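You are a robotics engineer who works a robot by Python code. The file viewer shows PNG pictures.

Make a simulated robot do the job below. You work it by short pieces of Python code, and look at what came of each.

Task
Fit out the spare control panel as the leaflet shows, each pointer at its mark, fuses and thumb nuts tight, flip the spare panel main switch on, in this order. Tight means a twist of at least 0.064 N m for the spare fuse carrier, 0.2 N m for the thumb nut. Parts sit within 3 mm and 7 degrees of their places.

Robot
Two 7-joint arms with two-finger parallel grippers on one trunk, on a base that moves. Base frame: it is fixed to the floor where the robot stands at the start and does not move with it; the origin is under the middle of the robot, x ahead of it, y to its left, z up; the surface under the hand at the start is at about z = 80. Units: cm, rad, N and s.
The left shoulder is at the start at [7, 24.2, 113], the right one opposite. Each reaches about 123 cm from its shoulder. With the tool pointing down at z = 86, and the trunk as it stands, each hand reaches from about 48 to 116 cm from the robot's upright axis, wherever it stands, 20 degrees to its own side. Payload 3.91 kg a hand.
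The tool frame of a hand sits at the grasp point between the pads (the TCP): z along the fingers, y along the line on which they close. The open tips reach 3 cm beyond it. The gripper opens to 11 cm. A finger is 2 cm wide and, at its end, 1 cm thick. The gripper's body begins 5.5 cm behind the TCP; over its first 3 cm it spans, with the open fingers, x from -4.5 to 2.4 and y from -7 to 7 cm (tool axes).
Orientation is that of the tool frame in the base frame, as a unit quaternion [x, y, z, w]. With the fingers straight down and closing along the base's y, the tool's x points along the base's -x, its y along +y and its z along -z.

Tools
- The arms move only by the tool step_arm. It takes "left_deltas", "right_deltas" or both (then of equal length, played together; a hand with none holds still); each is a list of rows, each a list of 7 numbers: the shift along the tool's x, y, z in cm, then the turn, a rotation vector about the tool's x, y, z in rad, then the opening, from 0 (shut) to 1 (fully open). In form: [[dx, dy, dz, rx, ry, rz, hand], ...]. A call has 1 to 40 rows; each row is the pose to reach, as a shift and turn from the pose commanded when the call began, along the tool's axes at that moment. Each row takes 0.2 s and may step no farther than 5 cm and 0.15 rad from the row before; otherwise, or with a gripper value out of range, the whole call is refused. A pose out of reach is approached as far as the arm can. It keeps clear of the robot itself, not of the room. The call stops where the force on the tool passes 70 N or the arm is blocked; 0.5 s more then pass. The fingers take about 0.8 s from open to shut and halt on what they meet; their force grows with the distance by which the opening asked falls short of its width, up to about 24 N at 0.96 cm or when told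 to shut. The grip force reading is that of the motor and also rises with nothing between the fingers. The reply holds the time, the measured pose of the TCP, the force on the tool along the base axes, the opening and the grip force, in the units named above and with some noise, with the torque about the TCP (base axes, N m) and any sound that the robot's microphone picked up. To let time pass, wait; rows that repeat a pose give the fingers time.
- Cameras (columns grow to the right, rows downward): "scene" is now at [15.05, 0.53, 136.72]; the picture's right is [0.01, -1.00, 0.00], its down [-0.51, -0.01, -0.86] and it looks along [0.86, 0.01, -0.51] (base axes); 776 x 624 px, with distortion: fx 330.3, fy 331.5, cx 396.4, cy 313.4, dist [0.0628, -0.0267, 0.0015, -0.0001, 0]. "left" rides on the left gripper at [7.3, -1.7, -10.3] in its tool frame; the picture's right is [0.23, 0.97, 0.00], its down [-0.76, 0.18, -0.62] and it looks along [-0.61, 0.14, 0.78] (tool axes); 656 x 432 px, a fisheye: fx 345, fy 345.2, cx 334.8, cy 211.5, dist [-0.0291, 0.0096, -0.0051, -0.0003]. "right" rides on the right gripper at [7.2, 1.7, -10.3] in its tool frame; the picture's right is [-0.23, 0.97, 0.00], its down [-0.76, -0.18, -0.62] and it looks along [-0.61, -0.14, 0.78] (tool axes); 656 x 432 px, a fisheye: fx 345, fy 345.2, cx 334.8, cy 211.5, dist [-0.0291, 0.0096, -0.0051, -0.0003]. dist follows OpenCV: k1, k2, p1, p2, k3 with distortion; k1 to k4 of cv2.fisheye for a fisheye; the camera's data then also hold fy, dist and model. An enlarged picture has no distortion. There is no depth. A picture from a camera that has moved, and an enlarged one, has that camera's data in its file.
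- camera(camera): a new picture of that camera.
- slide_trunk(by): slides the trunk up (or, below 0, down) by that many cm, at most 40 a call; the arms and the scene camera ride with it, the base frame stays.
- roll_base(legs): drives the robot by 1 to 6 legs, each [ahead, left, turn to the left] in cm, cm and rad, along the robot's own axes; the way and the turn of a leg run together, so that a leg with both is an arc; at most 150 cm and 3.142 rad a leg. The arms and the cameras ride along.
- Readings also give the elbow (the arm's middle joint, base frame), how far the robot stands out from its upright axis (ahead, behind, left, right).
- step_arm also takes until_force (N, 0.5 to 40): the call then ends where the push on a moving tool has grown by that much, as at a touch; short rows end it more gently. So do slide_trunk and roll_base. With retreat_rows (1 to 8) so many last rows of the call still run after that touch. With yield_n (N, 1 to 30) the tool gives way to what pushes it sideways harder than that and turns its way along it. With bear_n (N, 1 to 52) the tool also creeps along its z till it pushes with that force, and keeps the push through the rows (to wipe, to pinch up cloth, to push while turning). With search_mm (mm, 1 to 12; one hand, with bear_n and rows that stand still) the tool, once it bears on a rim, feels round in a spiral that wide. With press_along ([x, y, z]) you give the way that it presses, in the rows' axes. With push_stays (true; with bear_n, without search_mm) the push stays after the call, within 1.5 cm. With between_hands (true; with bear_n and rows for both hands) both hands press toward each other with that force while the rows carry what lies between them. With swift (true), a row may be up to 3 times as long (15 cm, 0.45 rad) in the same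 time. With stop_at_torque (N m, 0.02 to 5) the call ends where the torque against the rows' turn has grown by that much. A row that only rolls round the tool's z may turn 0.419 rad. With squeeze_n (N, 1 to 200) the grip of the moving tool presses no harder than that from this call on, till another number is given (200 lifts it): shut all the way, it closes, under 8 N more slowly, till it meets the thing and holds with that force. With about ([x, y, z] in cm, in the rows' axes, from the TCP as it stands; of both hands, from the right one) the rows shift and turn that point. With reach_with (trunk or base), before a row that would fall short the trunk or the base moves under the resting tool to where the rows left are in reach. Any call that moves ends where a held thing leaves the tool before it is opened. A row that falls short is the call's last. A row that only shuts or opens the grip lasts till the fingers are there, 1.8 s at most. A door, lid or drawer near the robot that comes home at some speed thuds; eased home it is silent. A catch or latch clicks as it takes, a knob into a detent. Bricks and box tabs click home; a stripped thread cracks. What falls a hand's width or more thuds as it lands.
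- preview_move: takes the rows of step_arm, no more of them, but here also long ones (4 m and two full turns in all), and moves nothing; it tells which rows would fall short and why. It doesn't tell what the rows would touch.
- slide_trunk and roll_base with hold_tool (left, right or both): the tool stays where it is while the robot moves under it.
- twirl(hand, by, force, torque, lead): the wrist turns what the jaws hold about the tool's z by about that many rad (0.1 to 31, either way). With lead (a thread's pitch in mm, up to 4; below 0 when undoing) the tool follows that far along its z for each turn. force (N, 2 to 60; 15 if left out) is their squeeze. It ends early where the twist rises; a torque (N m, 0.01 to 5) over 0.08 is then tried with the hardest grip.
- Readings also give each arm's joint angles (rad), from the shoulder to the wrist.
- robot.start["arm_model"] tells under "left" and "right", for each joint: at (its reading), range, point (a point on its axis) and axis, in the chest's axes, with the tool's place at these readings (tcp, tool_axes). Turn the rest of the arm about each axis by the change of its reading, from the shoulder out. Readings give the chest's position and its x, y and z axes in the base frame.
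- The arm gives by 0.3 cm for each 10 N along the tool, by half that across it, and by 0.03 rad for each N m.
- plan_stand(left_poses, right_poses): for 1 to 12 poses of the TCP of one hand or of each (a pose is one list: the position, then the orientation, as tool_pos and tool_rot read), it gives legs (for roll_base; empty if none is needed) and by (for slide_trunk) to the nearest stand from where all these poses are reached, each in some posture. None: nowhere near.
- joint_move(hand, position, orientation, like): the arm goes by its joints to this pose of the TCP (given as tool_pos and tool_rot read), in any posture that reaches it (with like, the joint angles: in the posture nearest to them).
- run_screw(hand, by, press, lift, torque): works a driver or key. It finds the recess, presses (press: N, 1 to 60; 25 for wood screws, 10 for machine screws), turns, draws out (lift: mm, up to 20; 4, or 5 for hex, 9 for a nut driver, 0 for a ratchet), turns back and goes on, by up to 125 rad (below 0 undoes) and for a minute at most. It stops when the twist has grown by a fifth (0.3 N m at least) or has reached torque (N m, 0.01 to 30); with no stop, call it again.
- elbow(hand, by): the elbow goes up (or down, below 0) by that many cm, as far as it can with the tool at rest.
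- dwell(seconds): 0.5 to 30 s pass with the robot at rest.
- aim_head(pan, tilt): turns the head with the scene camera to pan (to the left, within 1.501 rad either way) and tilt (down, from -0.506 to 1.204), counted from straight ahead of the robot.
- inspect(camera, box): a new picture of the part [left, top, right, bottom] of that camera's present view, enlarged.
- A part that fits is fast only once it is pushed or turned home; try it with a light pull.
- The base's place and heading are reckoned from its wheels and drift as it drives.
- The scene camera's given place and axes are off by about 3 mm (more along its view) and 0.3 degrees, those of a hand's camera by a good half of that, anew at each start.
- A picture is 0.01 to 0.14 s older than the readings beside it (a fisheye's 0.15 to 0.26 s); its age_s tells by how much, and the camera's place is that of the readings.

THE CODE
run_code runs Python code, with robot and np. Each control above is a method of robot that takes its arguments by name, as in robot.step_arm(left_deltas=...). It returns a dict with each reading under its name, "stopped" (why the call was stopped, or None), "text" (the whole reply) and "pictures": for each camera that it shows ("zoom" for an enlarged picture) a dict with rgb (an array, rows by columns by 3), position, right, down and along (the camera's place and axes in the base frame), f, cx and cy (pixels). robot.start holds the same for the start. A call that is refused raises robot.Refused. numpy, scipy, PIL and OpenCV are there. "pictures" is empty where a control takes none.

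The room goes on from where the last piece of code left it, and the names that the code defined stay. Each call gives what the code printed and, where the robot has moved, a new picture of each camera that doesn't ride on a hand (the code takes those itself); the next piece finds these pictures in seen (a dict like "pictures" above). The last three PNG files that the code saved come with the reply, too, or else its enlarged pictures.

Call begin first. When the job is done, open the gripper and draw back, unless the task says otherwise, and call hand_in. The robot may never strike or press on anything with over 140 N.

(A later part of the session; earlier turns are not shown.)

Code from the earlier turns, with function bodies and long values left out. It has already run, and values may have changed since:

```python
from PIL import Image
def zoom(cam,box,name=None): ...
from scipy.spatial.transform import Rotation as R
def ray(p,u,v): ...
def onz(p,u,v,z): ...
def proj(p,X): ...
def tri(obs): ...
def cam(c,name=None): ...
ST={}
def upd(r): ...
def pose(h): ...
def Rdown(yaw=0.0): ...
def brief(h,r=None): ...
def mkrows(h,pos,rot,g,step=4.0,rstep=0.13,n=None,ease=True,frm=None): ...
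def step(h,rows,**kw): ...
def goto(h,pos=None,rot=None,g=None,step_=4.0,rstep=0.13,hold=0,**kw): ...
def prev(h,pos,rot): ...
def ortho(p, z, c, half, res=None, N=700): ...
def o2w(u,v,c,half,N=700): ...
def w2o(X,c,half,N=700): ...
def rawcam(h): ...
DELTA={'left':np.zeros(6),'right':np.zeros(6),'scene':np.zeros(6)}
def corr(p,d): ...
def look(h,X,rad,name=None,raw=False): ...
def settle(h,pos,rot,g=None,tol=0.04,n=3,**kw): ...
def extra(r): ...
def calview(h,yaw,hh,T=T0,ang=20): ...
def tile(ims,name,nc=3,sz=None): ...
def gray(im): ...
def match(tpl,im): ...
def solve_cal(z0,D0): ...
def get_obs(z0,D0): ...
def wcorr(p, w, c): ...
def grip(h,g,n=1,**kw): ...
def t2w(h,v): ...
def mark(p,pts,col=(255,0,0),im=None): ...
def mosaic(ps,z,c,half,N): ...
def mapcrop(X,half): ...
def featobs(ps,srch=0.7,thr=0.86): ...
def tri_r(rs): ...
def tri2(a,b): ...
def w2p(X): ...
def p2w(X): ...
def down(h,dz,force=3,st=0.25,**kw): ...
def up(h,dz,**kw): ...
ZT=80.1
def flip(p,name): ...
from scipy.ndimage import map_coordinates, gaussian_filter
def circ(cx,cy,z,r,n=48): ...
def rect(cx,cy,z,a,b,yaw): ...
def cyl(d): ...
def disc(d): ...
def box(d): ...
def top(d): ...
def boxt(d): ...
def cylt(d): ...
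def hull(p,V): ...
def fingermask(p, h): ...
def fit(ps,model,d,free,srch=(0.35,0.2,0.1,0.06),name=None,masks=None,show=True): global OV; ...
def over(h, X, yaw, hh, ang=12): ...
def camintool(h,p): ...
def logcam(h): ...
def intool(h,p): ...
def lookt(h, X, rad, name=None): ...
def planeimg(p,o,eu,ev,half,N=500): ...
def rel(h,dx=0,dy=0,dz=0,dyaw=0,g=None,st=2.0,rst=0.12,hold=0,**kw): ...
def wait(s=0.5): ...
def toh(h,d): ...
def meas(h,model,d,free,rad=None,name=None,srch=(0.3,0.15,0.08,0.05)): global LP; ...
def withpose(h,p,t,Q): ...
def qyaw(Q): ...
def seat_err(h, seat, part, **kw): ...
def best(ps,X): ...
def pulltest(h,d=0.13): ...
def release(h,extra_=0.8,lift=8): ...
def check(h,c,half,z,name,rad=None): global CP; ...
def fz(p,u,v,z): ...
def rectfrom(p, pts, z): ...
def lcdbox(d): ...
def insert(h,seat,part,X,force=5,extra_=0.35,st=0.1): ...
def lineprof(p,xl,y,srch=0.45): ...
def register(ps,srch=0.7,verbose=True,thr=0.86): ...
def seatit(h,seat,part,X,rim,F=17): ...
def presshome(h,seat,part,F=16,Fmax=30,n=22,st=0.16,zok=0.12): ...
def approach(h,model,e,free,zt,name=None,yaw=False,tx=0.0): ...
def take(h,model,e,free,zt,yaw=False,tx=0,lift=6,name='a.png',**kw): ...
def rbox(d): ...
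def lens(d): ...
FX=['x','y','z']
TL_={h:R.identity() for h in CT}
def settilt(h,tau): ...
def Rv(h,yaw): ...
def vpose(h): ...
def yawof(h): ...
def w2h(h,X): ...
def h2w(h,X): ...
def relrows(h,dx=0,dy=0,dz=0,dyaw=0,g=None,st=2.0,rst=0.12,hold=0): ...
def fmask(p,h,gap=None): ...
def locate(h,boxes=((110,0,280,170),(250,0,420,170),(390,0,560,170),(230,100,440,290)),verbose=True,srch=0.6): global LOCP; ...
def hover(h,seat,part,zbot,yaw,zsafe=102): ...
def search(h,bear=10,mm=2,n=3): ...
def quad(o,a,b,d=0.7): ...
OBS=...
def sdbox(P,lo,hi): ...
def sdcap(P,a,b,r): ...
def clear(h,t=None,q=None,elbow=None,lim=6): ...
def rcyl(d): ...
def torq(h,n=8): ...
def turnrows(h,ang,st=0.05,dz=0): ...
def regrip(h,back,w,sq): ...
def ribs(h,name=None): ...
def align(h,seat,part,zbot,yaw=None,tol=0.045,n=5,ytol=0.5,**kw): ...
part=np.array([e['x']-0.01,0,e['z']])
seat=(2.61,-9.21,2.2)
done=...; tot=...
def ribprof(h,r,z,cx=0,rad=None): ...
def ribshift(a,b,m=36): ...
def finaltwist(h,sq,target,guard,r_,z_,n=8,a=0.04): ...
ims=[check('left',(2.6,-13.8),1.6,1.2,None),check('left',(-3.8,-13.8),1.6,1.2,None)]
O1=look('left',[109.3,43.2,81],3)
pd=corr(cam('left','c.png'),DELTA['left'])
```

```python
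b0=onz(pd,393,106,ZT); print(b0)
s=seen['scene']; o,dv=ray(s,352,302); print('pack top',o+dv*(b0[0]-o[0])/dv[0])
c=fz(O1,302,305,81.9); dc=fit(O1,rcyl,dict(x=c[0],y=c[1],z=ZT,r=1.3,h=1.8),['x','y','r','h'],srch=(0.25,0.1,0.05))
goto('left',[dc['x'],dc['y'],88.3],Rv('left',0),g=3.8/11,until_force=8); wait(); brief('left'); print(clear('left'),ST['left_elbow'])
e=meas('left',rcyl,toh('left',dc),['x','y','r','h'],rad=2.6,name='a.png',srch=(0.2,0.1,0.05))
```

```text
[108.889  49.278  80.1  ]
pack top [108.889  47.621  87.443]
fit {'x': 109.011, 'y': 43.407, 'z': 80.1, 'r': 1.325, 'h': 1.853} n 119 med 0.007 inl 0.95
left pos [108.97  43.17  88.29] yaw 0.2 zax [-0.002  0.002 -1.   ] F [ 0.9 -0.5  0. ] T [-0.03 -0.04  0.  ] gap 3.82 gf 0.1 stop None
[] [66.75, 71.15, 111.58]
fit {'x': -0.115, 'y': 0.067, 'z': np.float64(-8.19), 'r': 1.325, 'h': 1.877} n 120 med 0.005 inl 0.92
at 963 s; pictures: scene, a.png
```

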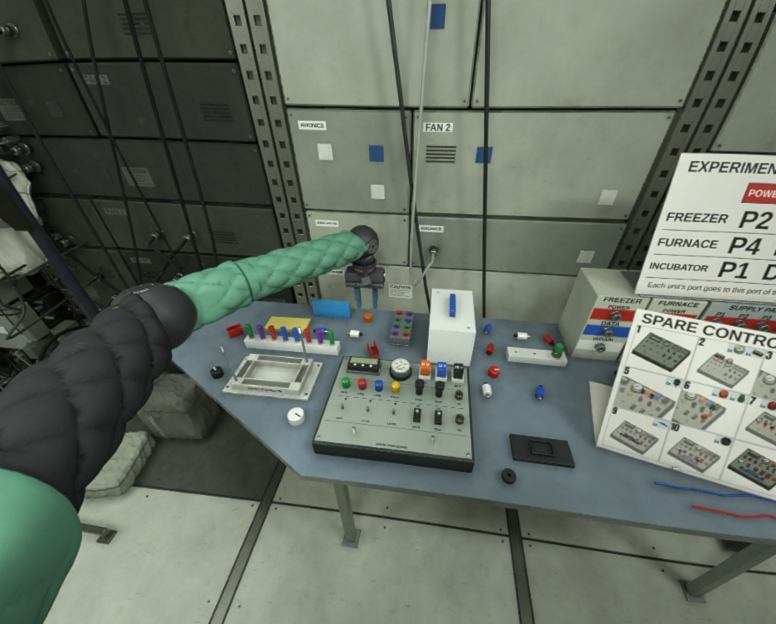

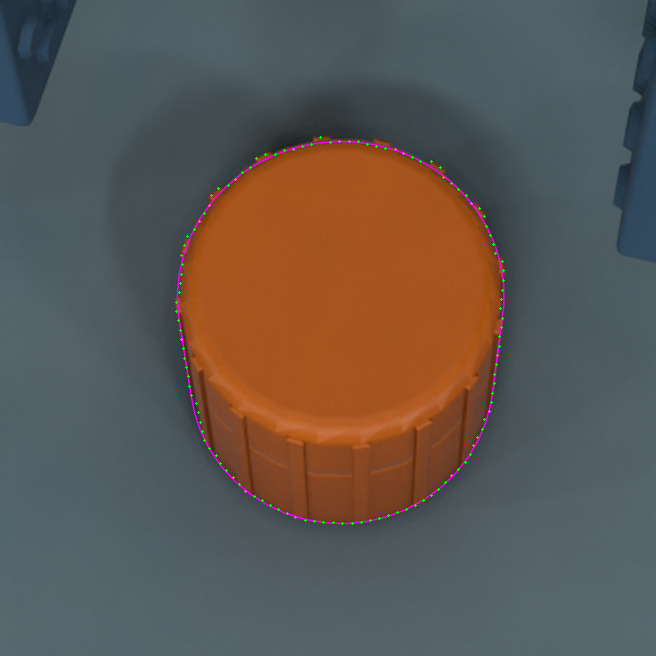

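```python
rel('left',e['x'],e['y'],0.5); rel('left',dyaw=-85); wait(); brief('left')
e=meas('left',rcyl,dict(e,x=0,y=0,z=ZT-pose('left')[0][2],h=1.87),['x','y'],rad=2.6)
e=take('left',rcyl,e,['x','y'],-3.2,lift=8)
part=np.array([e['x'],0,e['z']]); seat=(-3.8,-13.82,0)
rel('left',dz=13); goto('left',[82,28,105],Rv('left',-30))
hover('left',seat,part,4.0,0,zsafe=102); print(ST['left_elbow'],clear('left'))
X=align('left',seat,part,1.75)
p=lookt('left',[0,0,-4],3); flip(p,'b.png'); cam('left','c.png')
```

```text
left pos [108.99  43.33  88.81] yaw -84.9 zax [-0.002  0.004 -1.   ] F [-0.5  0.1 -0.9] T [-0.01 -0.03  0.01] gap 3.82 gf 0.2 stop None
fit {'x': 0.025, 'y': -0.004, 'z': np.float64(-8.71), 'r': 1.325, 'h': 1.87} n 118 med 0.007 inl 0.94
fit {'x': 0.004, 'y': 0.047, 'z': np.float64(-3.265), 'r': 1.325, 'h': 1.87} n 114 med 0.009 inl 0.80
left pos [108.8   43.16  83.43] yaw -84.9 zax [-0.002  0.004 -1.   ] F [ 0.2 -0.9 -0.1] T [-0.02  0.02 -0.02] gap 3.82 gf 0.1 stop None
left pos [108.85  43.17  83.47] yaw -84.9 zax [-0.003 -0.    -1.   ] F [ 0.   0.4 -0.2] T [0.01 0.01 0.  ] gap 2.51 gf 23.7 stop None
fit {'x': 0.014, 'y': 0.008, 'z': np.float64(-3.265), 'r': 1.325, 'h': 1.87} n 58 med 0.009 inl 0.69
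left pos [108.85  43.21  91.36] yaw -84.9 zax [-0.003 -0.    -1.   ] F [ 0.6 -0.8 -0.2] T [ 0.02 -0.02  0.03] gap 2.51 gf 23.9 stop None
fit {'x': -0.116, 'y': -0.027, 'z': -2.959, 'r': 1.325, 'h': 1.87} n 67 med 0.007 inl 0.96
fit {'x': 0.017, 'y': 0.01, 'z': np.float64(-3.265), 'r': 1.325, 'h': 1.87} n 57 med 0.007 inl 0.74
left pos [71.1  16.75 91.76] yaw -1.7 zax [ 0.008  0.002 -1.   ] F [-0.6  0.4  0.5] T [-0.03 -0.02 -0.01] gap 2.51 gf 23.4 stop None
[67.98, 66.88, 109.29] []
reg ['28V', 'BOARD', 'J2', 'LEVEL', 'MAIN', 'TEST'] 0 lamps 17 line pts; w [-0.089 -0.05   0.006] [0.0007, 0.0008, 0.0009] med res 0.11
part at [ -3.847 -13.797   3.946] hand yaw on panel 0.17 tilt [-0.007 -0.003] map-reading [ 0.021 -0.087  0.151]
part at [ -3.842 -13.688   1.759] hand yaw on panel 0.16 tilt [-0.006 -0.002] map-reading [ 0.193 -0.086  0.094]
part at [ -3.739 -13.811   1.813] hand yaw on panel 0.16 tilt [-0.007 -0.002] map-reading [ 0.151 -0.073  0.068]
part at [ -3.81  -13.82    1.698] hand yaw on panel 0.16 tilt [-0.007 -0.002] map-reading [ 0.06  -0.05   0.063]
at 987 s; pictures: scene, a.png, b.png, c.png
```

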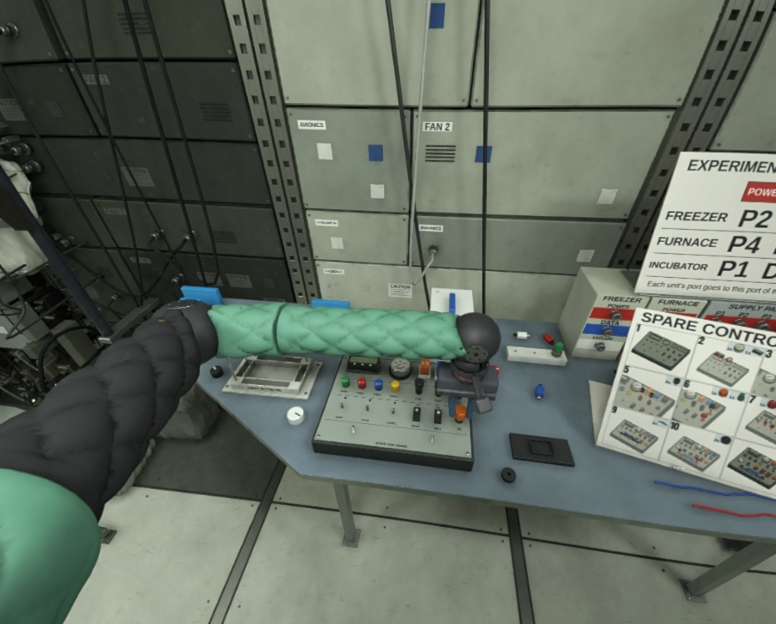

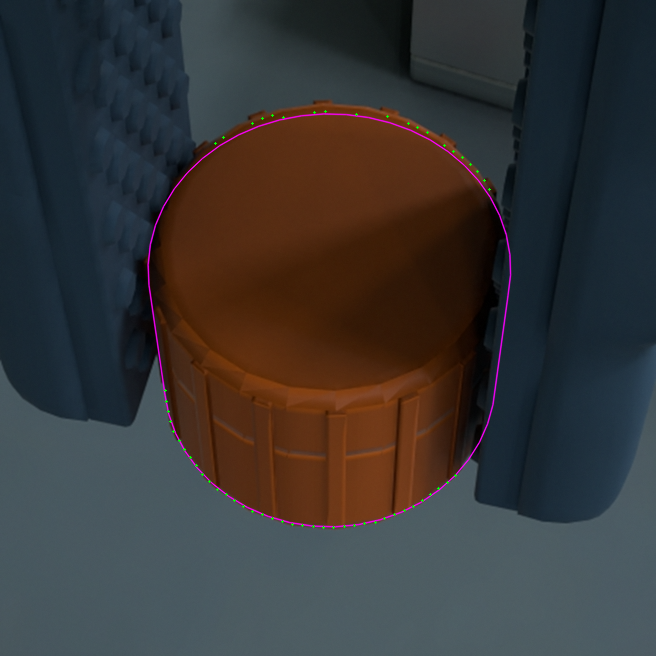

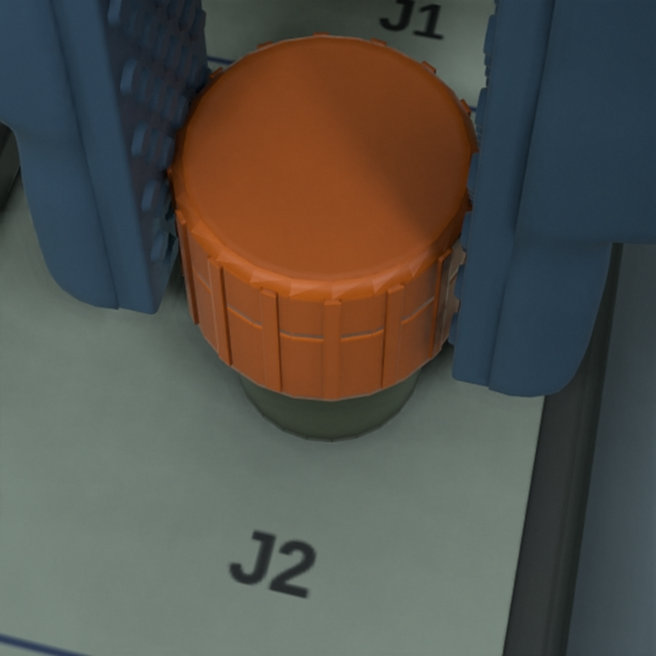

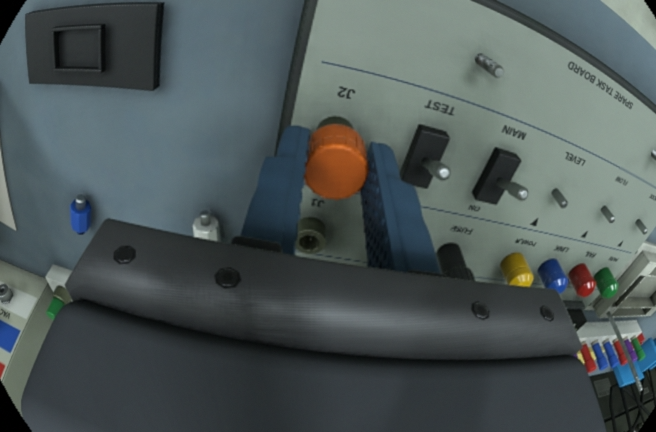

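```python
e3=meas('left',rcyl,dict(e,z=-3.2,h=1.98),['x','y','h'],rad=2.6,srch=(0.15,0.08,0.05))
part=np.array([e3['x'],0,-3.2]); X,Q,t=seat_err('left',seat,part,verbose=False)
X,r=insert('left',seat,part,X,force=6,extra_=0.25)
p=lookt('left',[0,0,-3],3); flip(p,'a.png')
```

```text
fit {'x': 0.005, 'y': 0.005, 'z': -3.2, 'r': 1.325, 'h': 1.94} n 67 med 0.005 inl 0.96
part at [ -3.822 -13.82    1.763] hand yaw on panel 0.16 tilt [-0.007 -0.002] map-reading [ 0.06  -0.05   0.063]
  >> ['heard: snap', "stopped in row 21 (left hand): the force on the tool changed by as much as was asked; the commanded pose now lies on the row's line, as far along as the tool got"]
left pos [71.09 16.69 87.8 ] yaw -1.6 zax [ 0.008 -0.004 -1.   ] F [ 1.4  1.4 -1.4] T [-0.12 -0.02  0.08] gap 2.51 gf 24.1 stop stopped in row 21 (left hand): the force on the tool changed by as much as was asked; the commanded pose now lies on the row's line, as far along as the tool got
part at [ -3.776 -13.83    0.005] hand yaw on panel 0.27 tilt [-0.005  0.002] map-reading [ 0.119 -0.048  0.105]
at 992 s; pictures: scene, a.png
```

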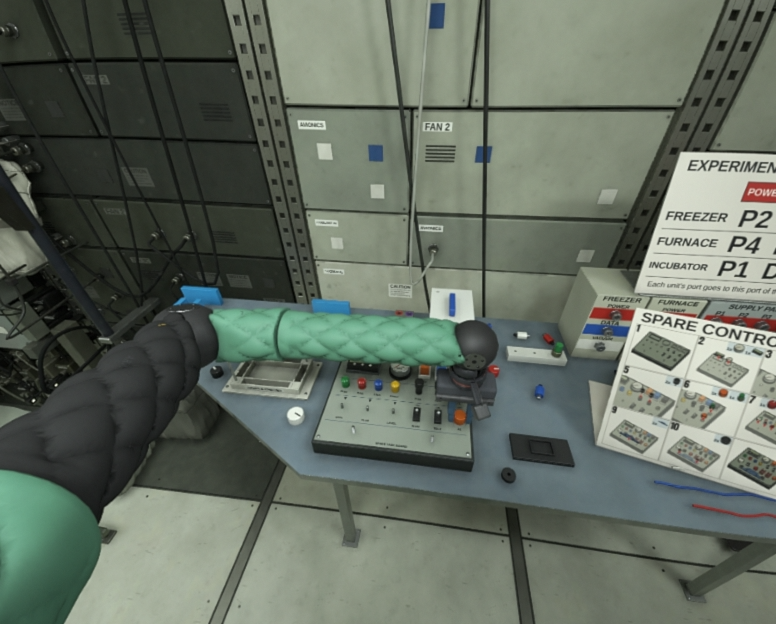

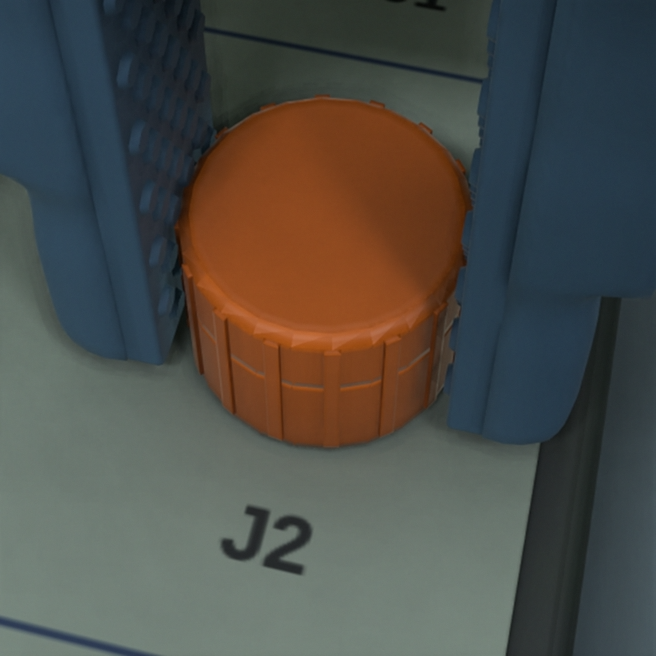

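```python
X=presshome('left',seat,part,F=10); pulltest('left',0.15); X,Q,t=seat_err('left',seat,part,verbose=False)
release('left',0.6,lift=16)
settilt('left',15)
goto('left',[86,6,106],Rv('left',-90),g=3.8/11); r=upd(robot.elbow(hand='left',by=6)); print(clear('left'),ST['left_elbow'])
goto('left',[96.2,-6,98],Rv('left',-90)); print(clear('left'),ST['left_elbow'])
goto('left',[96.2,-9.3,91],Rv('left',-90),until_force=8); wait(); print(clear('left'),ST['left_elbow']); brief('left')
t,Q=vpose('left'); P1=withpose('left',lookt('left',w2h('left',[96.2,-11.1,83.8]),3.2),t,Q); flip(P1,'a.png'); cam('left','b.png')
```

```text
F [0.84, 1.82, 4.01] part [ -3.776 -13.828   0.006]
  F [0.33, 2.04, 6.58] part [ -3.781 -13.823   0.009]
  F [0.35, 2.55, 11.67] part [ -3.781 -13.825   0.005]
  unloaded [0.51, 0.74, -1.02]
pull: Fz -1.3 -> -4.4 -> -1.7
part at [ -3.788 -13.82    0.012] hand yaw on panel 0.43 tilt [-0.004 -0.007] map-reading [ 0.123 -0.045  0.102]
[] [71.98, 59.44, 123.54]
[] [72.35, 43.98, 118.66]
[(3.9, 'freezer', 'body'), (4.4, 'freezer', 'flange')] [71.39, 39.3, 115.17]
left pos [96.19 -9.47 90.99] yaw -89.7 zax [ 0.004 -0.261 -0.965] F [-0.5  0.1 -0.9] T [ 0.    0.   -0.01] gap 3.82 gf 0.1 stop None
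at 1014 s; pictures: scene, a.png, b.png
```

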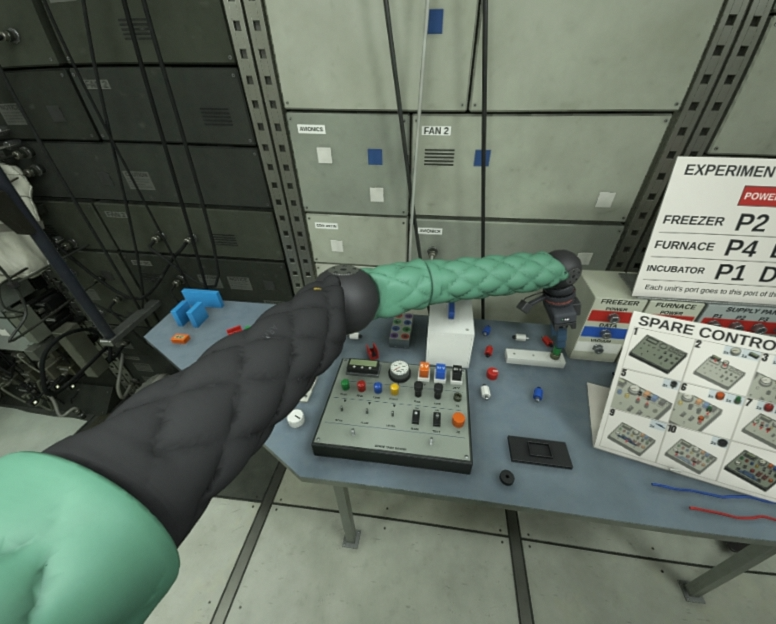

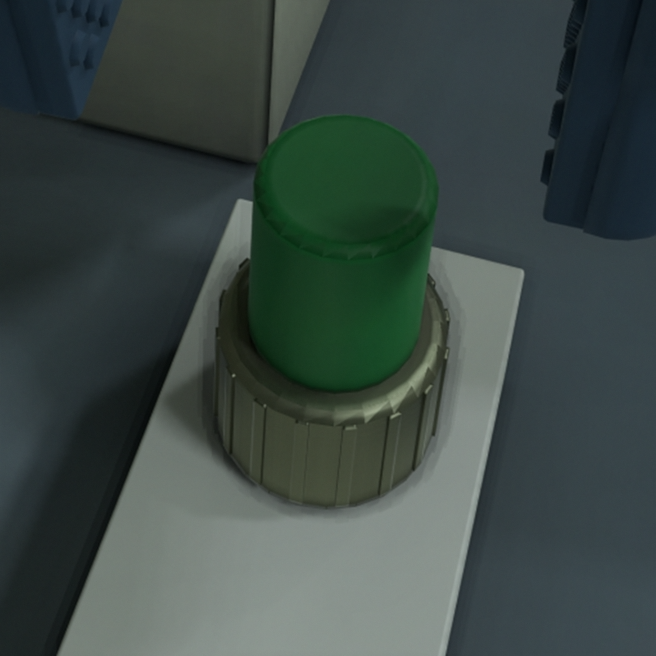

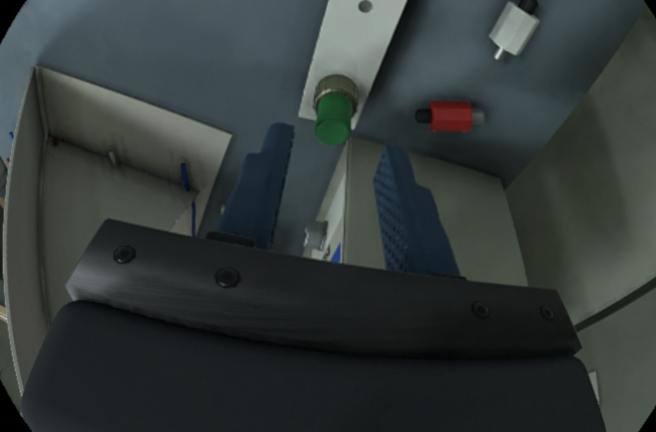

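```python
def plug(d): return rcyl(dict(x=d['x'],y=d['y'],z=d['z'],r=d['r'],h=d['h1'],c=0.08))+rcyl(dict(x=d['x'],y=d['y'],z=d['z']+d['h1'],r=d['r2'],h=d['h']-d['h1'],c=0.1))
dp=dict(x=96.1,y=-11.2,z=82.31,r=1.15,h1=1.3,r2=0.85,h=3.3)
c=fz(P1,345,178,85.6); print(c); dp.update(x=c[0],y=c[1])
dp=fit(P1,plug,dp,['x','y','r','h1','r2','h'],srch=(0.25,0.15,0.1,0.05),name='a.png')
```

```text
[ 96.174 -11.294  85.6  ]
fit {'x': 96.191, 'y': -11.504, 'z': 82.31, 'r': 1.296, 'h1': 0.659, 'r2': 0.949, 'h': 3.047} n 217 med 0.006 inl 0.92
at 1014 s; pictures: a.png
```

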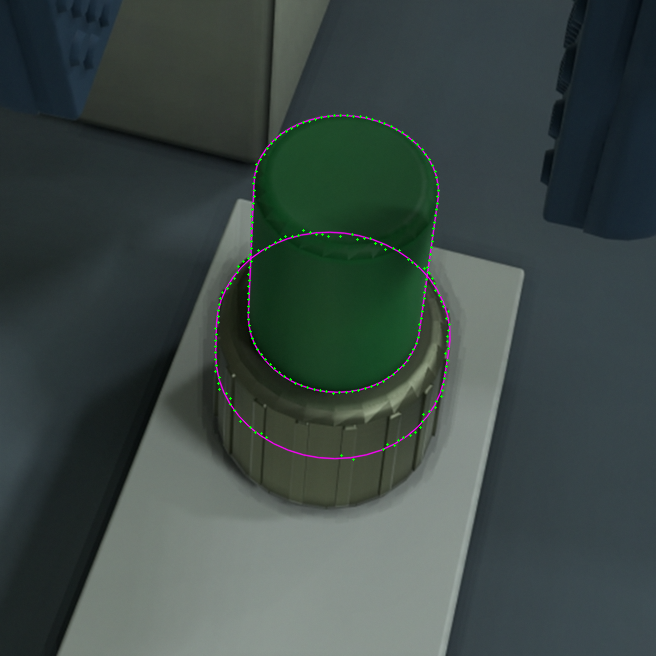

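```python
c=fz(P1,330,506,82.31); print(c)
dp=fit(P1,plug,dict(x=96.15,y=c[1]-1.2,z=82.31,r=1.26,h1=1.4,r2=0.92,h=3.65),['x','y','r','h1','r2','h'],srch=(0.15,0.1,0.05),name='a.png')
```

```text
[95.784 -9.755 82.31 ]
fit {'x': 96.092, 'y': -10.856, 'z': 82.31, 'r': 1.216, 'h1': 1.555, 'r2': 0.897, 'h': 3.817} n 238 med 0.006 inl 0.91
at 1014 s; pictures: a.png
```

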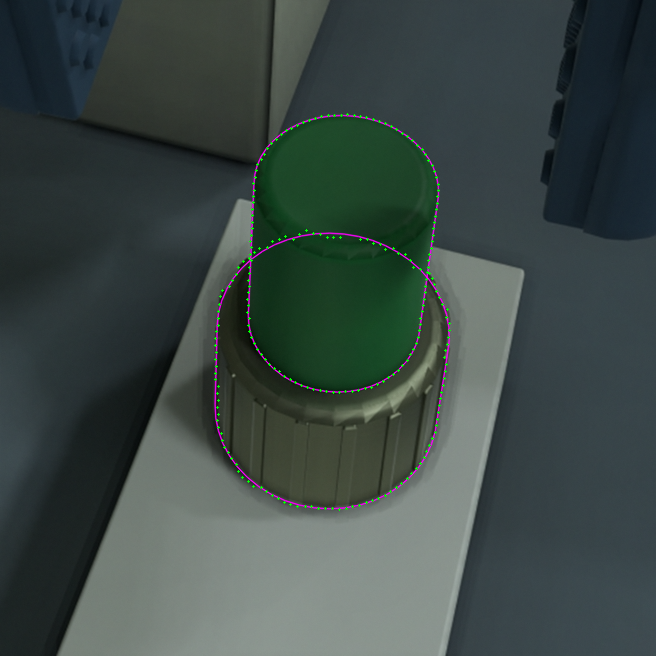

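```python
dp.update(r=1.21,r2=0.9,h1=1.55,h=3.8)
e=toh('left',dp); print(e)
e=approach('left',plug,e,['x','y'],-4.82,tx=0.52,name='a.png'); brief('left'); print(clear('left'))
e3=meas('left',plug,e,FX,rad=3,srch=(0.1,0.05))
assert abs(e['x']-0.52)<0.2 and abs(e['y'])<0.15
grip('left',0.0); wait(); brief('left')
r=rel('left',dz=3,st=0.25,until_force=10); brief('left'); assert not r['stopped']
rel('left',-3,0,4); wait()
e=meas('left',plug,dict(e3,y=0),FX,rad=3.2,srch=(0.12,0.06),name='b.png')
s=robot.camera(camera='scene')['pictures']['scene']; uv=proj(s,h2w('left',[0,0,-4])); zoom('scene',[uv[0]-30,uv[1]-24,uv[0]+30,uv[1]+24],'c.png')
```

```text
{'x': np.float64(1.3679875641566928), 'y': np.float64(-0.12398496301713728), 'z': np.float64(-8.682518512070232), 'r': 1.21, 'h1': 1.55, 'r2': 0.9, 'h': 3.8}
fit {'x': 0.561, 'y': -0.126, 'z': np.float64(-4.776), 'r': 1.21, 'h1': 1.55, 'r2': 0.9, 'h': 3.8} n 234 med 0.008 inl 0.94
fit {'x': 0.56, 'y': 0.025, 'z': np.float64(-4.776), 'r': 1.21, 'h1': 1.55, 'r2': 0.9, 'h': 3.8} n 232 med 0.007 inl 0.95
left pos [ 96.07 -10.19  87.05] yaw -89.7 zax [ 0.004 -0.261 -0.965] F [0.5 0.  0.4] T [-0.03  0.   -0.01] gap 3.82 gf 0.1 stop None
[(3.2, 'freezer', 'body'), (3.9, 'freezer', 'flange'), (5.9, 'freezer', 'forearm')]
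fit {'x': 0.546, 'y': 0.02, 'z': -4.767, 'r': 1.21, 'h1': 1.55, 'r2': 0.9, 'h': 3.8} n 236 med 0.009 inl 0.94
left pos [ 96.08 -10.21  87.01] yaw -89.7 zax [ 0.002 -0.259 -0.966] F [-1.3 -0.5  0.7] T [ 0.   -0.01  0.01] gap 1.65 gf 23.6 stop None
left pos [ 96.08 -10.15  90.03] yaw -89.7 zax [ 0.001 -0.258 -0.966] F [ 0.   0.5 -0.4] T [ 0.   -0.01 -0.03] gap 1.65 gf 24.0 stop None
fit {'x': 0.477, 'y': -0.005, 'z': -4.678, 'r': 1.21, 'h1': 1.55, 'r2': 0.9, 'h': 3.8} n 119 med 0.006 inl 0.96
at 1024 s; pictures: scene, a.png, b.png, c.png
```

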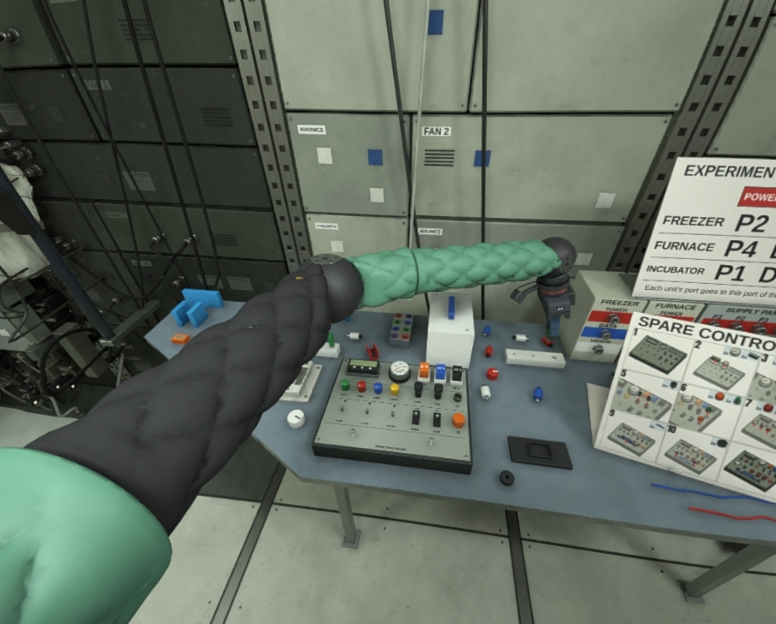

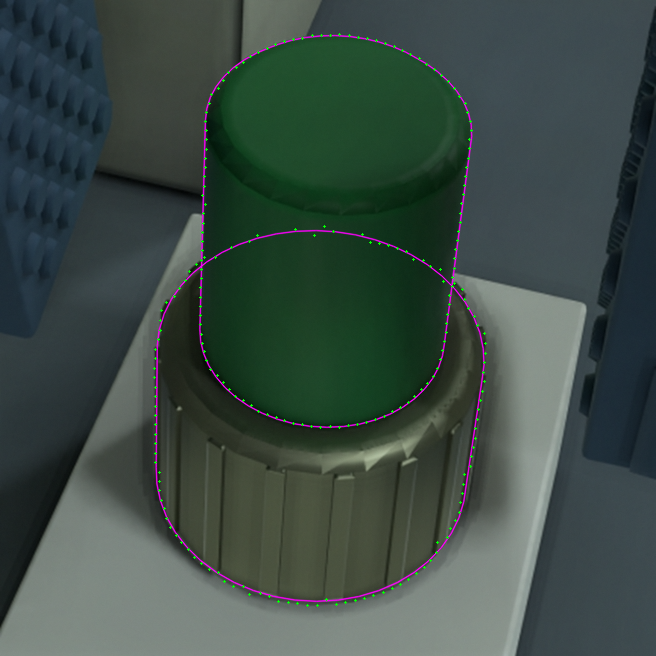

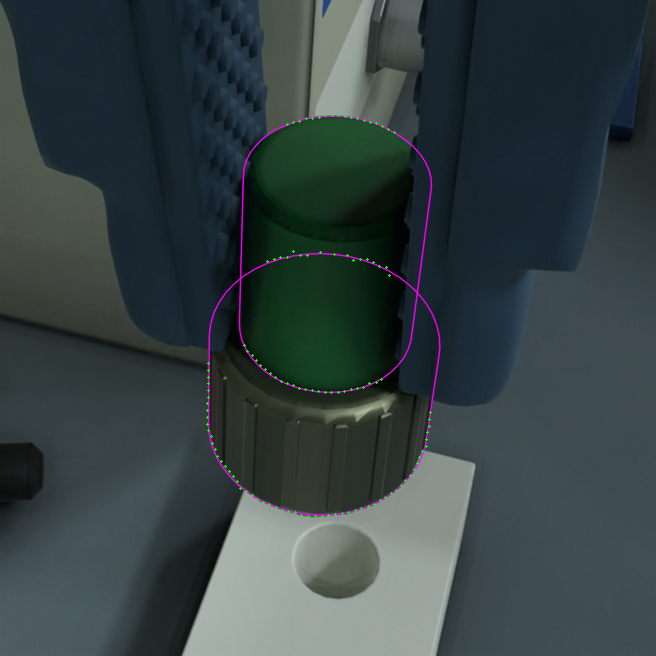

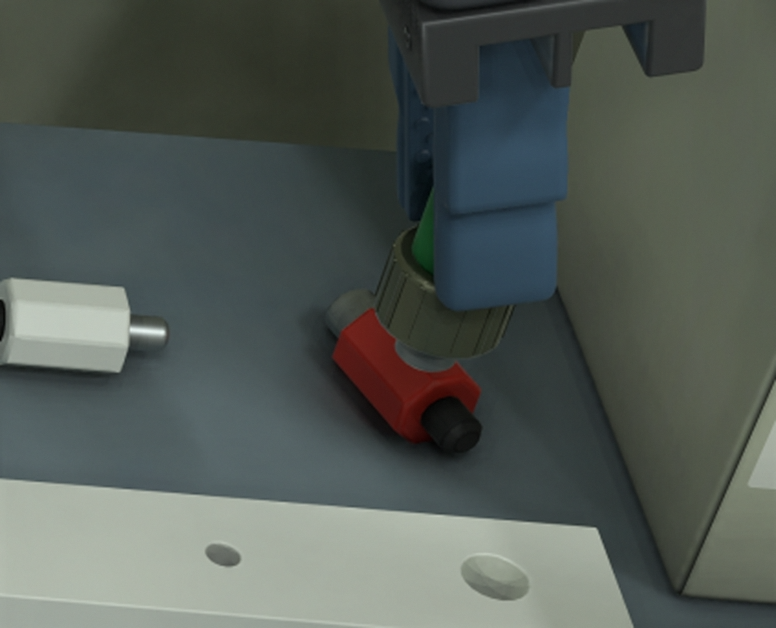

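```python
part=np.array([0.5,0,-4.72]); seat=(2.615,-13.82,1.2)
goto('left',[92,0,104],Rv('left',-80)); goto('left',[80,14,105],Rv('left',-20))
hover('left',seat,part,4.6,0,zsafe=102); print(ST['left_elbow'],clear('left'))
X=align('left',seat,part,2.7)
p=lookt('left',[0.5,0,-5.5],3); flip(p,'b.png')
X,r=insert('left',seat,part,X,force=6,extra_=0.25)
p=lookt('left',[0.5,0,-4.5],3); flip(p,'a.png')
```

```text
left pos [76.98 16.56 93.81] yaw -2.1 zax [ 0.255 -0.015 -0.967] F [-0.1 -0.6 -0.4] T [0.01 0.03 0.01] gap 1.65 gf 23.4 stop None
[69.56, 66.76, 118.58] []
reg ['5V', 'FUSE1', 'FUSE2', 'J1', 'ON1', 'ON2', 'POWER', 't3'] 0 lamps 24 line pts; w [-0.074  0.102  0.054] [0.0014, -0.0008, -0.0006] med res 0.12
part at [  2.513 -13.683   4.603] hand yaw on panel -0.31 tilt [0.002 0.004] map-reading [0.054 0.057 0.214]
part at [  2.534 -13.825   2.703] hand yaw on panel -0.31 tilt [0.003 0.003] map-reading [ 0.146 -0.02   0.055]
part at [  2.622 -13.702   2.76 ] hand yaw on panel -0.30 tilt [0.004 0.003] map-reading [ 0.118 -0.09   0.192]
part at [  2.607 -13.855   2.659] hand yaw on panel -0.30 tilt [0.004 0.003] map-reading [0.169 0.047 0.131]
  >> ["stopped in row 12 (left hand): the force on the tool changed by as much as was asked; the commanded pose now lies on the row's line, as far along as the tool got"]
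left pos [77.   16.53 91.15] yaw -2.1 zax [ 0.255 -0.015 -0.967] F [ 0.7  0.7 -3.2] T [0.01 0.01 0.  ] gap 1.65 gf 24.0 stop stopped in row 12 (left hand): the force on the tool changed by as much as was asked; the commanded pose now lies on the row's line, as far along as the tool got
part at [  2.578 -13.832   1.872] hand yaw on panel -0.32 tilt [0.005 0.003] map-reading [ 0.108 -0.069  0.144]
at 1038 s; pictures: scene, b.png, a.png
```

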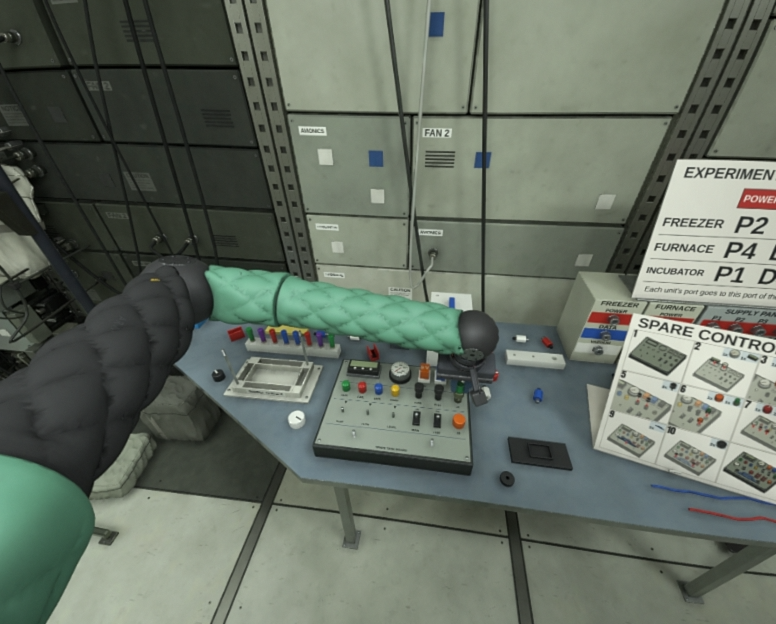

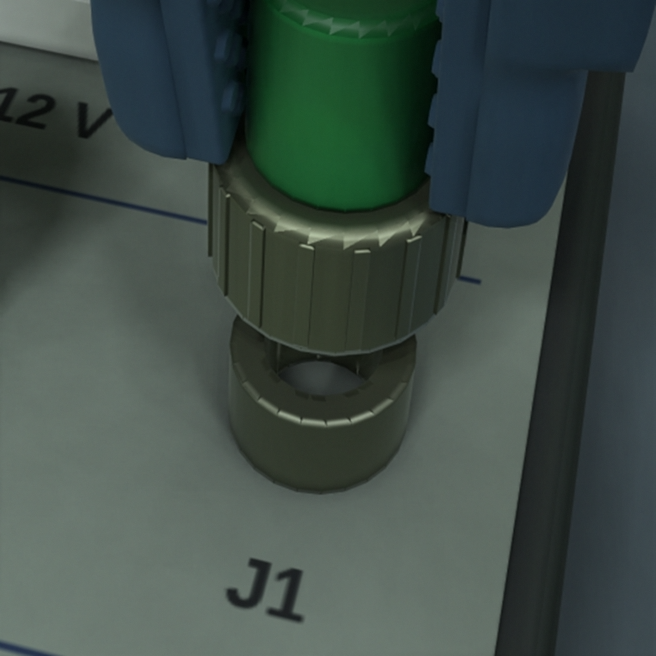

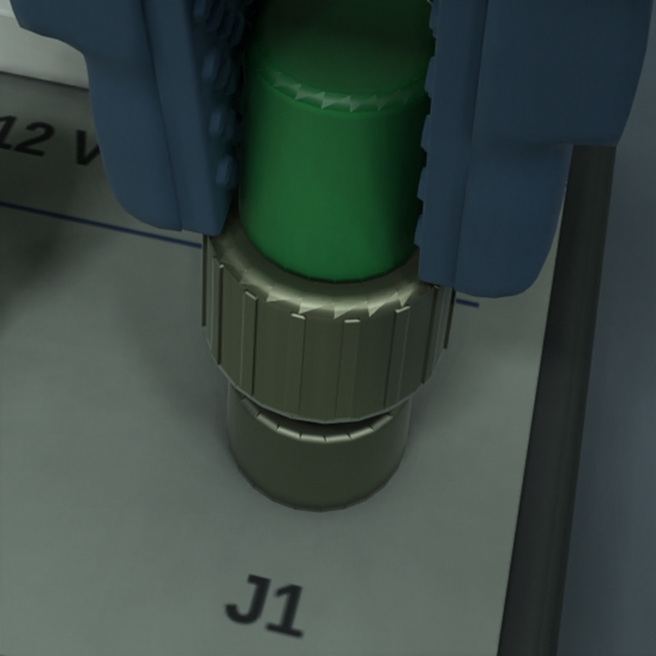

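```python
X=presshome('left',seat,part,F=17)
e3=meas('left',plug,e,FX,rad=3.2,srch=(0.15,0.06),name='b.png')
```

```text
F [0.46, 0.33, 2.01] part [  2.575 -13.831   1.871]
  F [0.41, 0.42, 4.64] part [  2.572 -13.832   1.874]
  F [-1.43, 0.96, 8.67] part [  2.576 -13.832   1.811]
  F [-2.52, 0.97, 9.41] part [  2.578 -13.832   1.799]
  F [-2.62, 1.39, 12.92] part [  2.578 -13.835   1.701]
  F [-0.5, 1.41, 13.79] part [  2.572 -13.834   1.687]
  >> ['heard: snap']
  F [-0.12, 1.22, 10.93] part [  2.579 -13.834   1.342]
  F [-2.47, 1.88, 12.72] part [  2.579 -13.834   1.236]
  F [-0.61, 2.15, 16.27] part [  2.581 -13.832   1.224]
  F [-0.32, 2.47, 18.79] part [  2.576 -13.834   1.229]
  unloaded [0.07, 0.34, 0.96]
fit {'x': 0.473, 'y': -0.007, 'z': -4.673, 'r': 1.21, 'h1': 1.55, 'r2': 0.9, 'h': 3.8} n 115 med 0.011 inl 0.93
at 1051 s; pictures: scene, b.png
```

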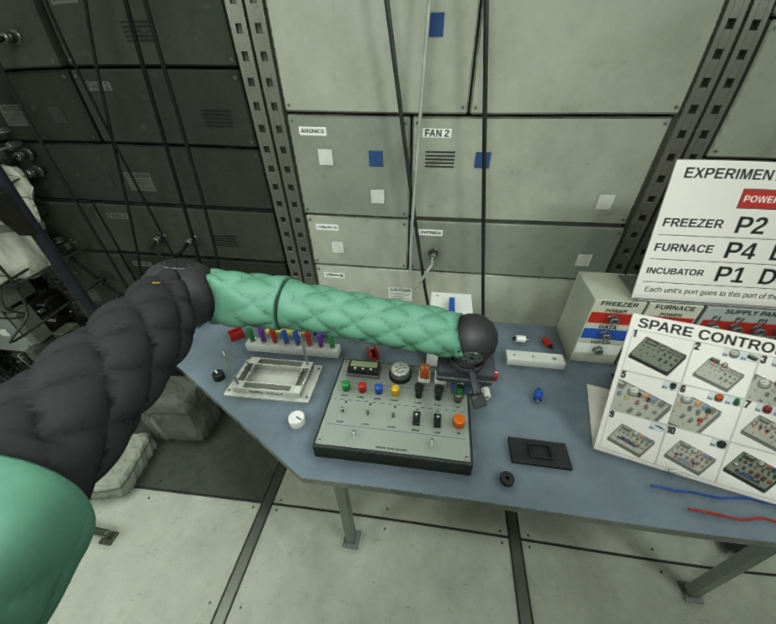

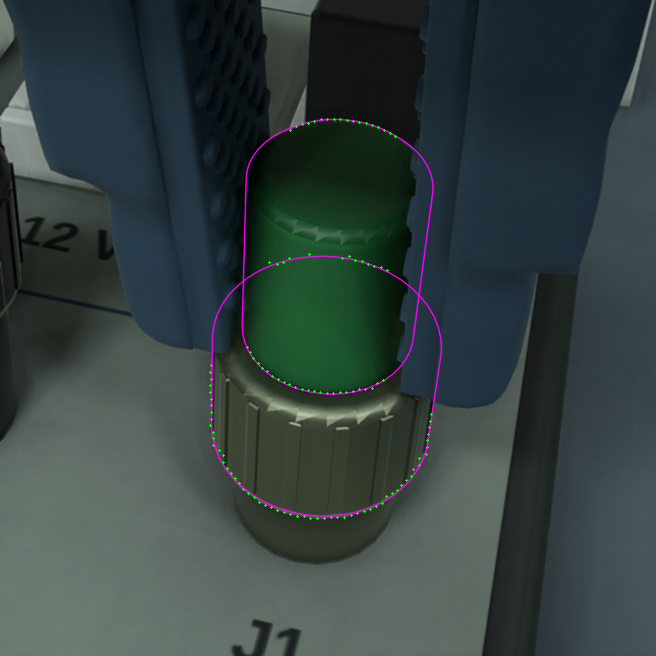

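```python
pulltest('left',0.15); release('left',0.6,lift=16); settilt('left',0)
goto('left',[82,6,106],Rv('left',0),g=8/11); wait(); brief('left')
pe=corr(cam('left','a.png'),DELTA['left']); KR=look('left',[89.3,6.4,81],3); flip(KR,'b.png')
CB=look('left',[92,11,87],9); flip(CB,'c.png')
```

```text
pull: Fz 1.4 -> -4.1 -> -1.6
left pos [ 81.95   5.87 105.95] yaw -0.2 zax [ 0.004  0.004 -1.   ] F [ 0.2  0.4 -0.5] T [ 0.04 -0.01 -0.03] gap 7.95 gf 0.0 stop None
at 1059 s; pictures: scene, a.png, b.png, c.png
```

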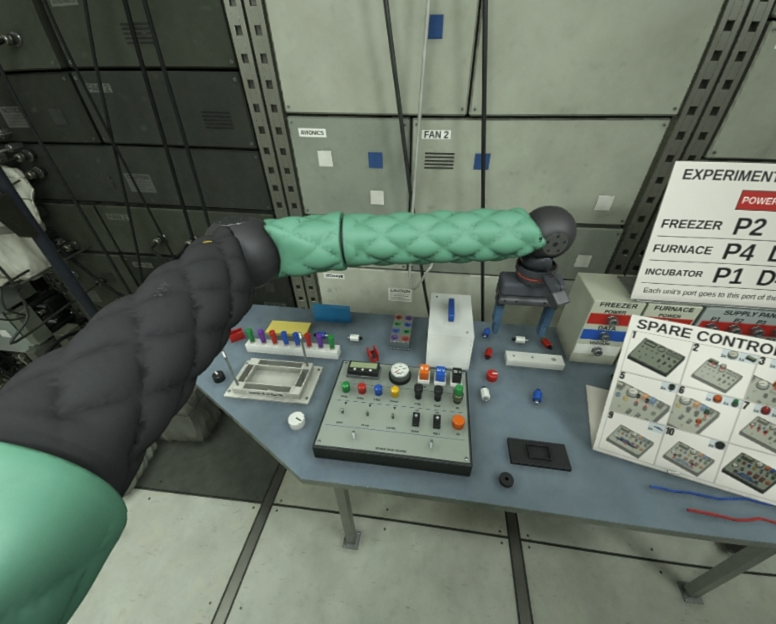

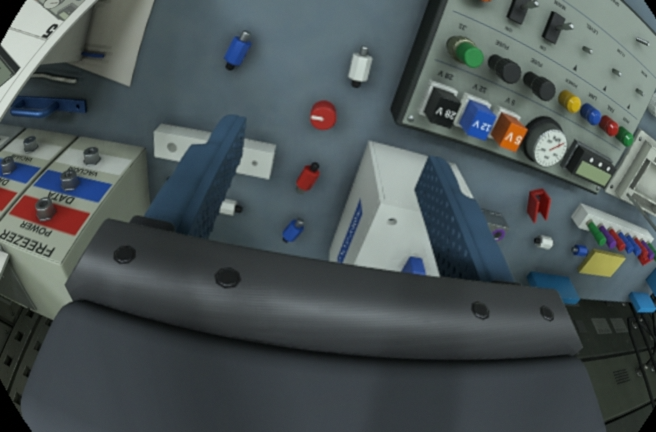

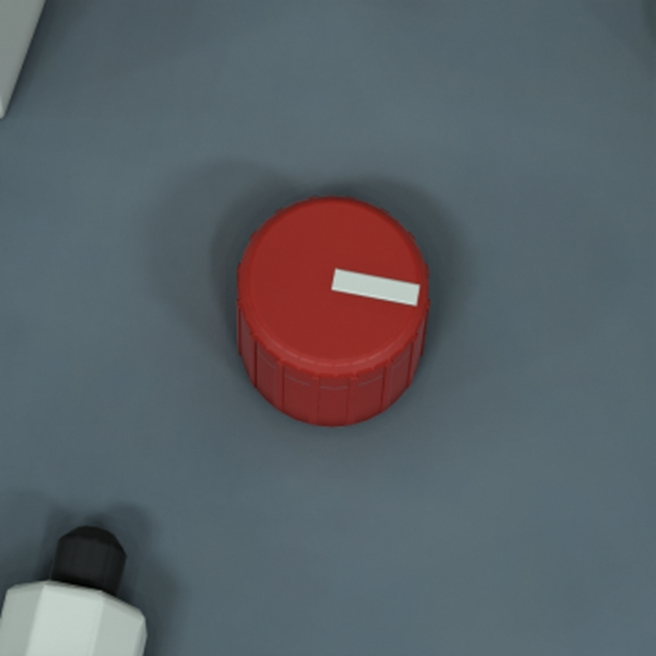

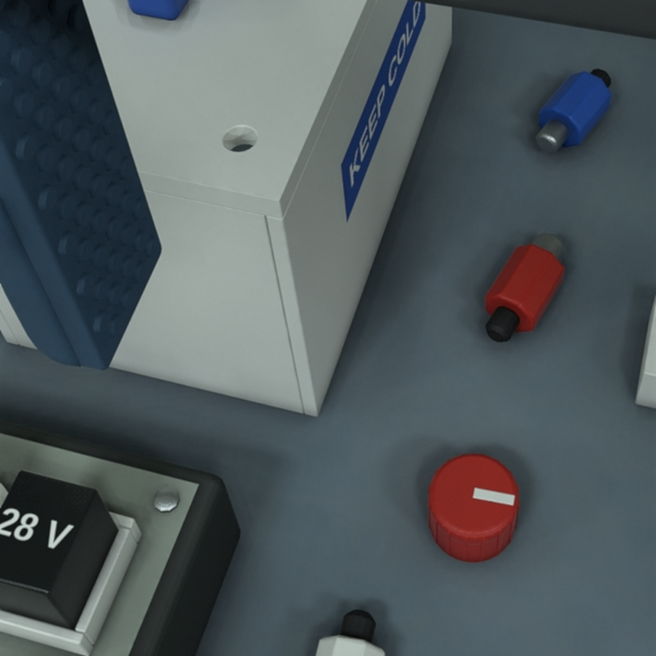

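```python
b0=fz(CB,318,416,ZT); o,dv=ray(CB,655-280,655-200); k=((b0-o)[:2]@dv[:2])/(dv[:2]@dv[:2]); print('corner',b0,o+k*dv,'back',fz(CB,451,42,ZT),'left',fz(CB,5,342,ZT))
cx,cy=b0[:2]
OBS['coldbox']=np.vstack([quad([cx,cy,80],[0,0,13.5],[0.4,13,0]),quad([cx,cy,93.5],[19,-0.6,0],[0.4,13,0]),quad([cx,cy,80],[19,-0.6,0],[0,0,13.5]),quad([cx+.4,cy+13,80],[19,-0.6,0],[0,0,13.5]),quad([96,16,96.5],[10,0,0],[0,2.5,0])])
del OBS['rack']
OBS['relays']=p2w(quad([7.1,-14.7,3.6],[2.8,0,0],[0,10.2,0])); OBS['plug']=p2w(circ(2.6,-13.8,5.0,0.9))
c=fz(KR,333,280,82.1); dk=fit(KR,rcyl,dict(x=c[0],y=c[1],z=ZT,r=1.4,h=2.0),['x','y','r','h'],srch=(0.25,0.1,0.05))
a=fz(KR,334,280,ZT+dk['h']);b=fz(KR,419,295,ZT+dk['h']); print('pointer yaw',np.degrees(np.arctan2(*(b-a)[1::-1])),a)
for yaw in(-110,-90,-75,0,20,45):
    for tau in(0,12):
        settilt('left',tau); V=R.from_euler('z',yaw,degrees=True); t=np.array([dk['x'],dk['y'],ZT+1.2])+V.apply(TL_['left'].apply([0,0,2.1]))
        print(yaw,tau,clear('left',t,Rv('left',yaw),[70,52,115],lim=4))
settilt('left',0)
```

```text
corner [91.823 12.217 80.1  ] [91.809 12.247 92.269] back [110.576  11.647  80.1  ] left [92.131 24.014 80.1  ]
fit {'x': 89.394, 'y': 6.323, 'z': 80.1, 'r': 1.42, 'h': 1.993} n 120 med 0.004 inl 1.00
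pointer yaw -87.70040565293448 [89.443  6.319 82.093]
-110 0 [(-0.7, 'coldbox', 'cam'), (1.7, 'coldbox', 'flange'), (4.0, 'coldbox', 'body')]
-110 12 [(-2.1, 'coldbox', 'cam'), (-0.3, 'coldbox', 'flange'), (1.3, 'coldbox', 'body'), (2.7, 'coldbox', 'forearm'), (2.9, 'coldbox', 'wrist'), (2.9, 'relays', 'body')]
-90 0 [(1.7, 'coldbox', 'cam'), (1.7, 'coldbox', 'flange'), (3.3, 'coldbox', 'body')]
-90 12 [(-0.1, 'coldbox', 'flange'), (0.7, 'coldbox', 'body'), (1.2, 'coldbox', 'cam'), (2.5, 'relays', 'cam'), (2.9, 'coldbox', 'forearm'), (3.1, 'coldbox', 'wrist')]
-75 0 [(1.7, 'coldbox', 'body'), (1.7, 'coldbox', 'flange'), (3.0, 'coldbox', 'cam')]
-75 12 [(-0.6, 'coldbox', 'body'), (0.1, 'coldbox', 'flange'), (1.8, 'relays', 'cam'), (3.1, 'coldbox', 'cam'), (3.3, 'coldbox', 'forearm'), (3.5, 'coldbox', 'wrist')]
0 0 [(-1.1, 'coldbox', 'body'), (1.7, 'coldbox', 'flange'), (3.0, 'relays', 'body')]
0 12 [(-0.3, 'coldbox', 'body'), (2.1, 'relays', 'body'), (2.9, 'coldbox', 'flange')]
20 0 [(-0.2, 'coldbox', 'body'), (1.7, 'coldbox', 'flange'), (3.1, 'relays', 'body')]
20 12 [(1.5, 'coldbox', 'body'), (3.1, 'relays', 'body'), (3.4, 'coldbox', 'flange')]
45 0 [(1.4, 'coldbox', 'body'), (1.7, 'coldbox', 'flange'), (2.6, 'relays', 'body')]
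45 12 [(2.9, 'relays', 'body'), (3.1, 'coldbox', 'body'), (3.7, 'coldbox', 'flange')]
at 1059 s; pictures: none, as the robot has not moved
```

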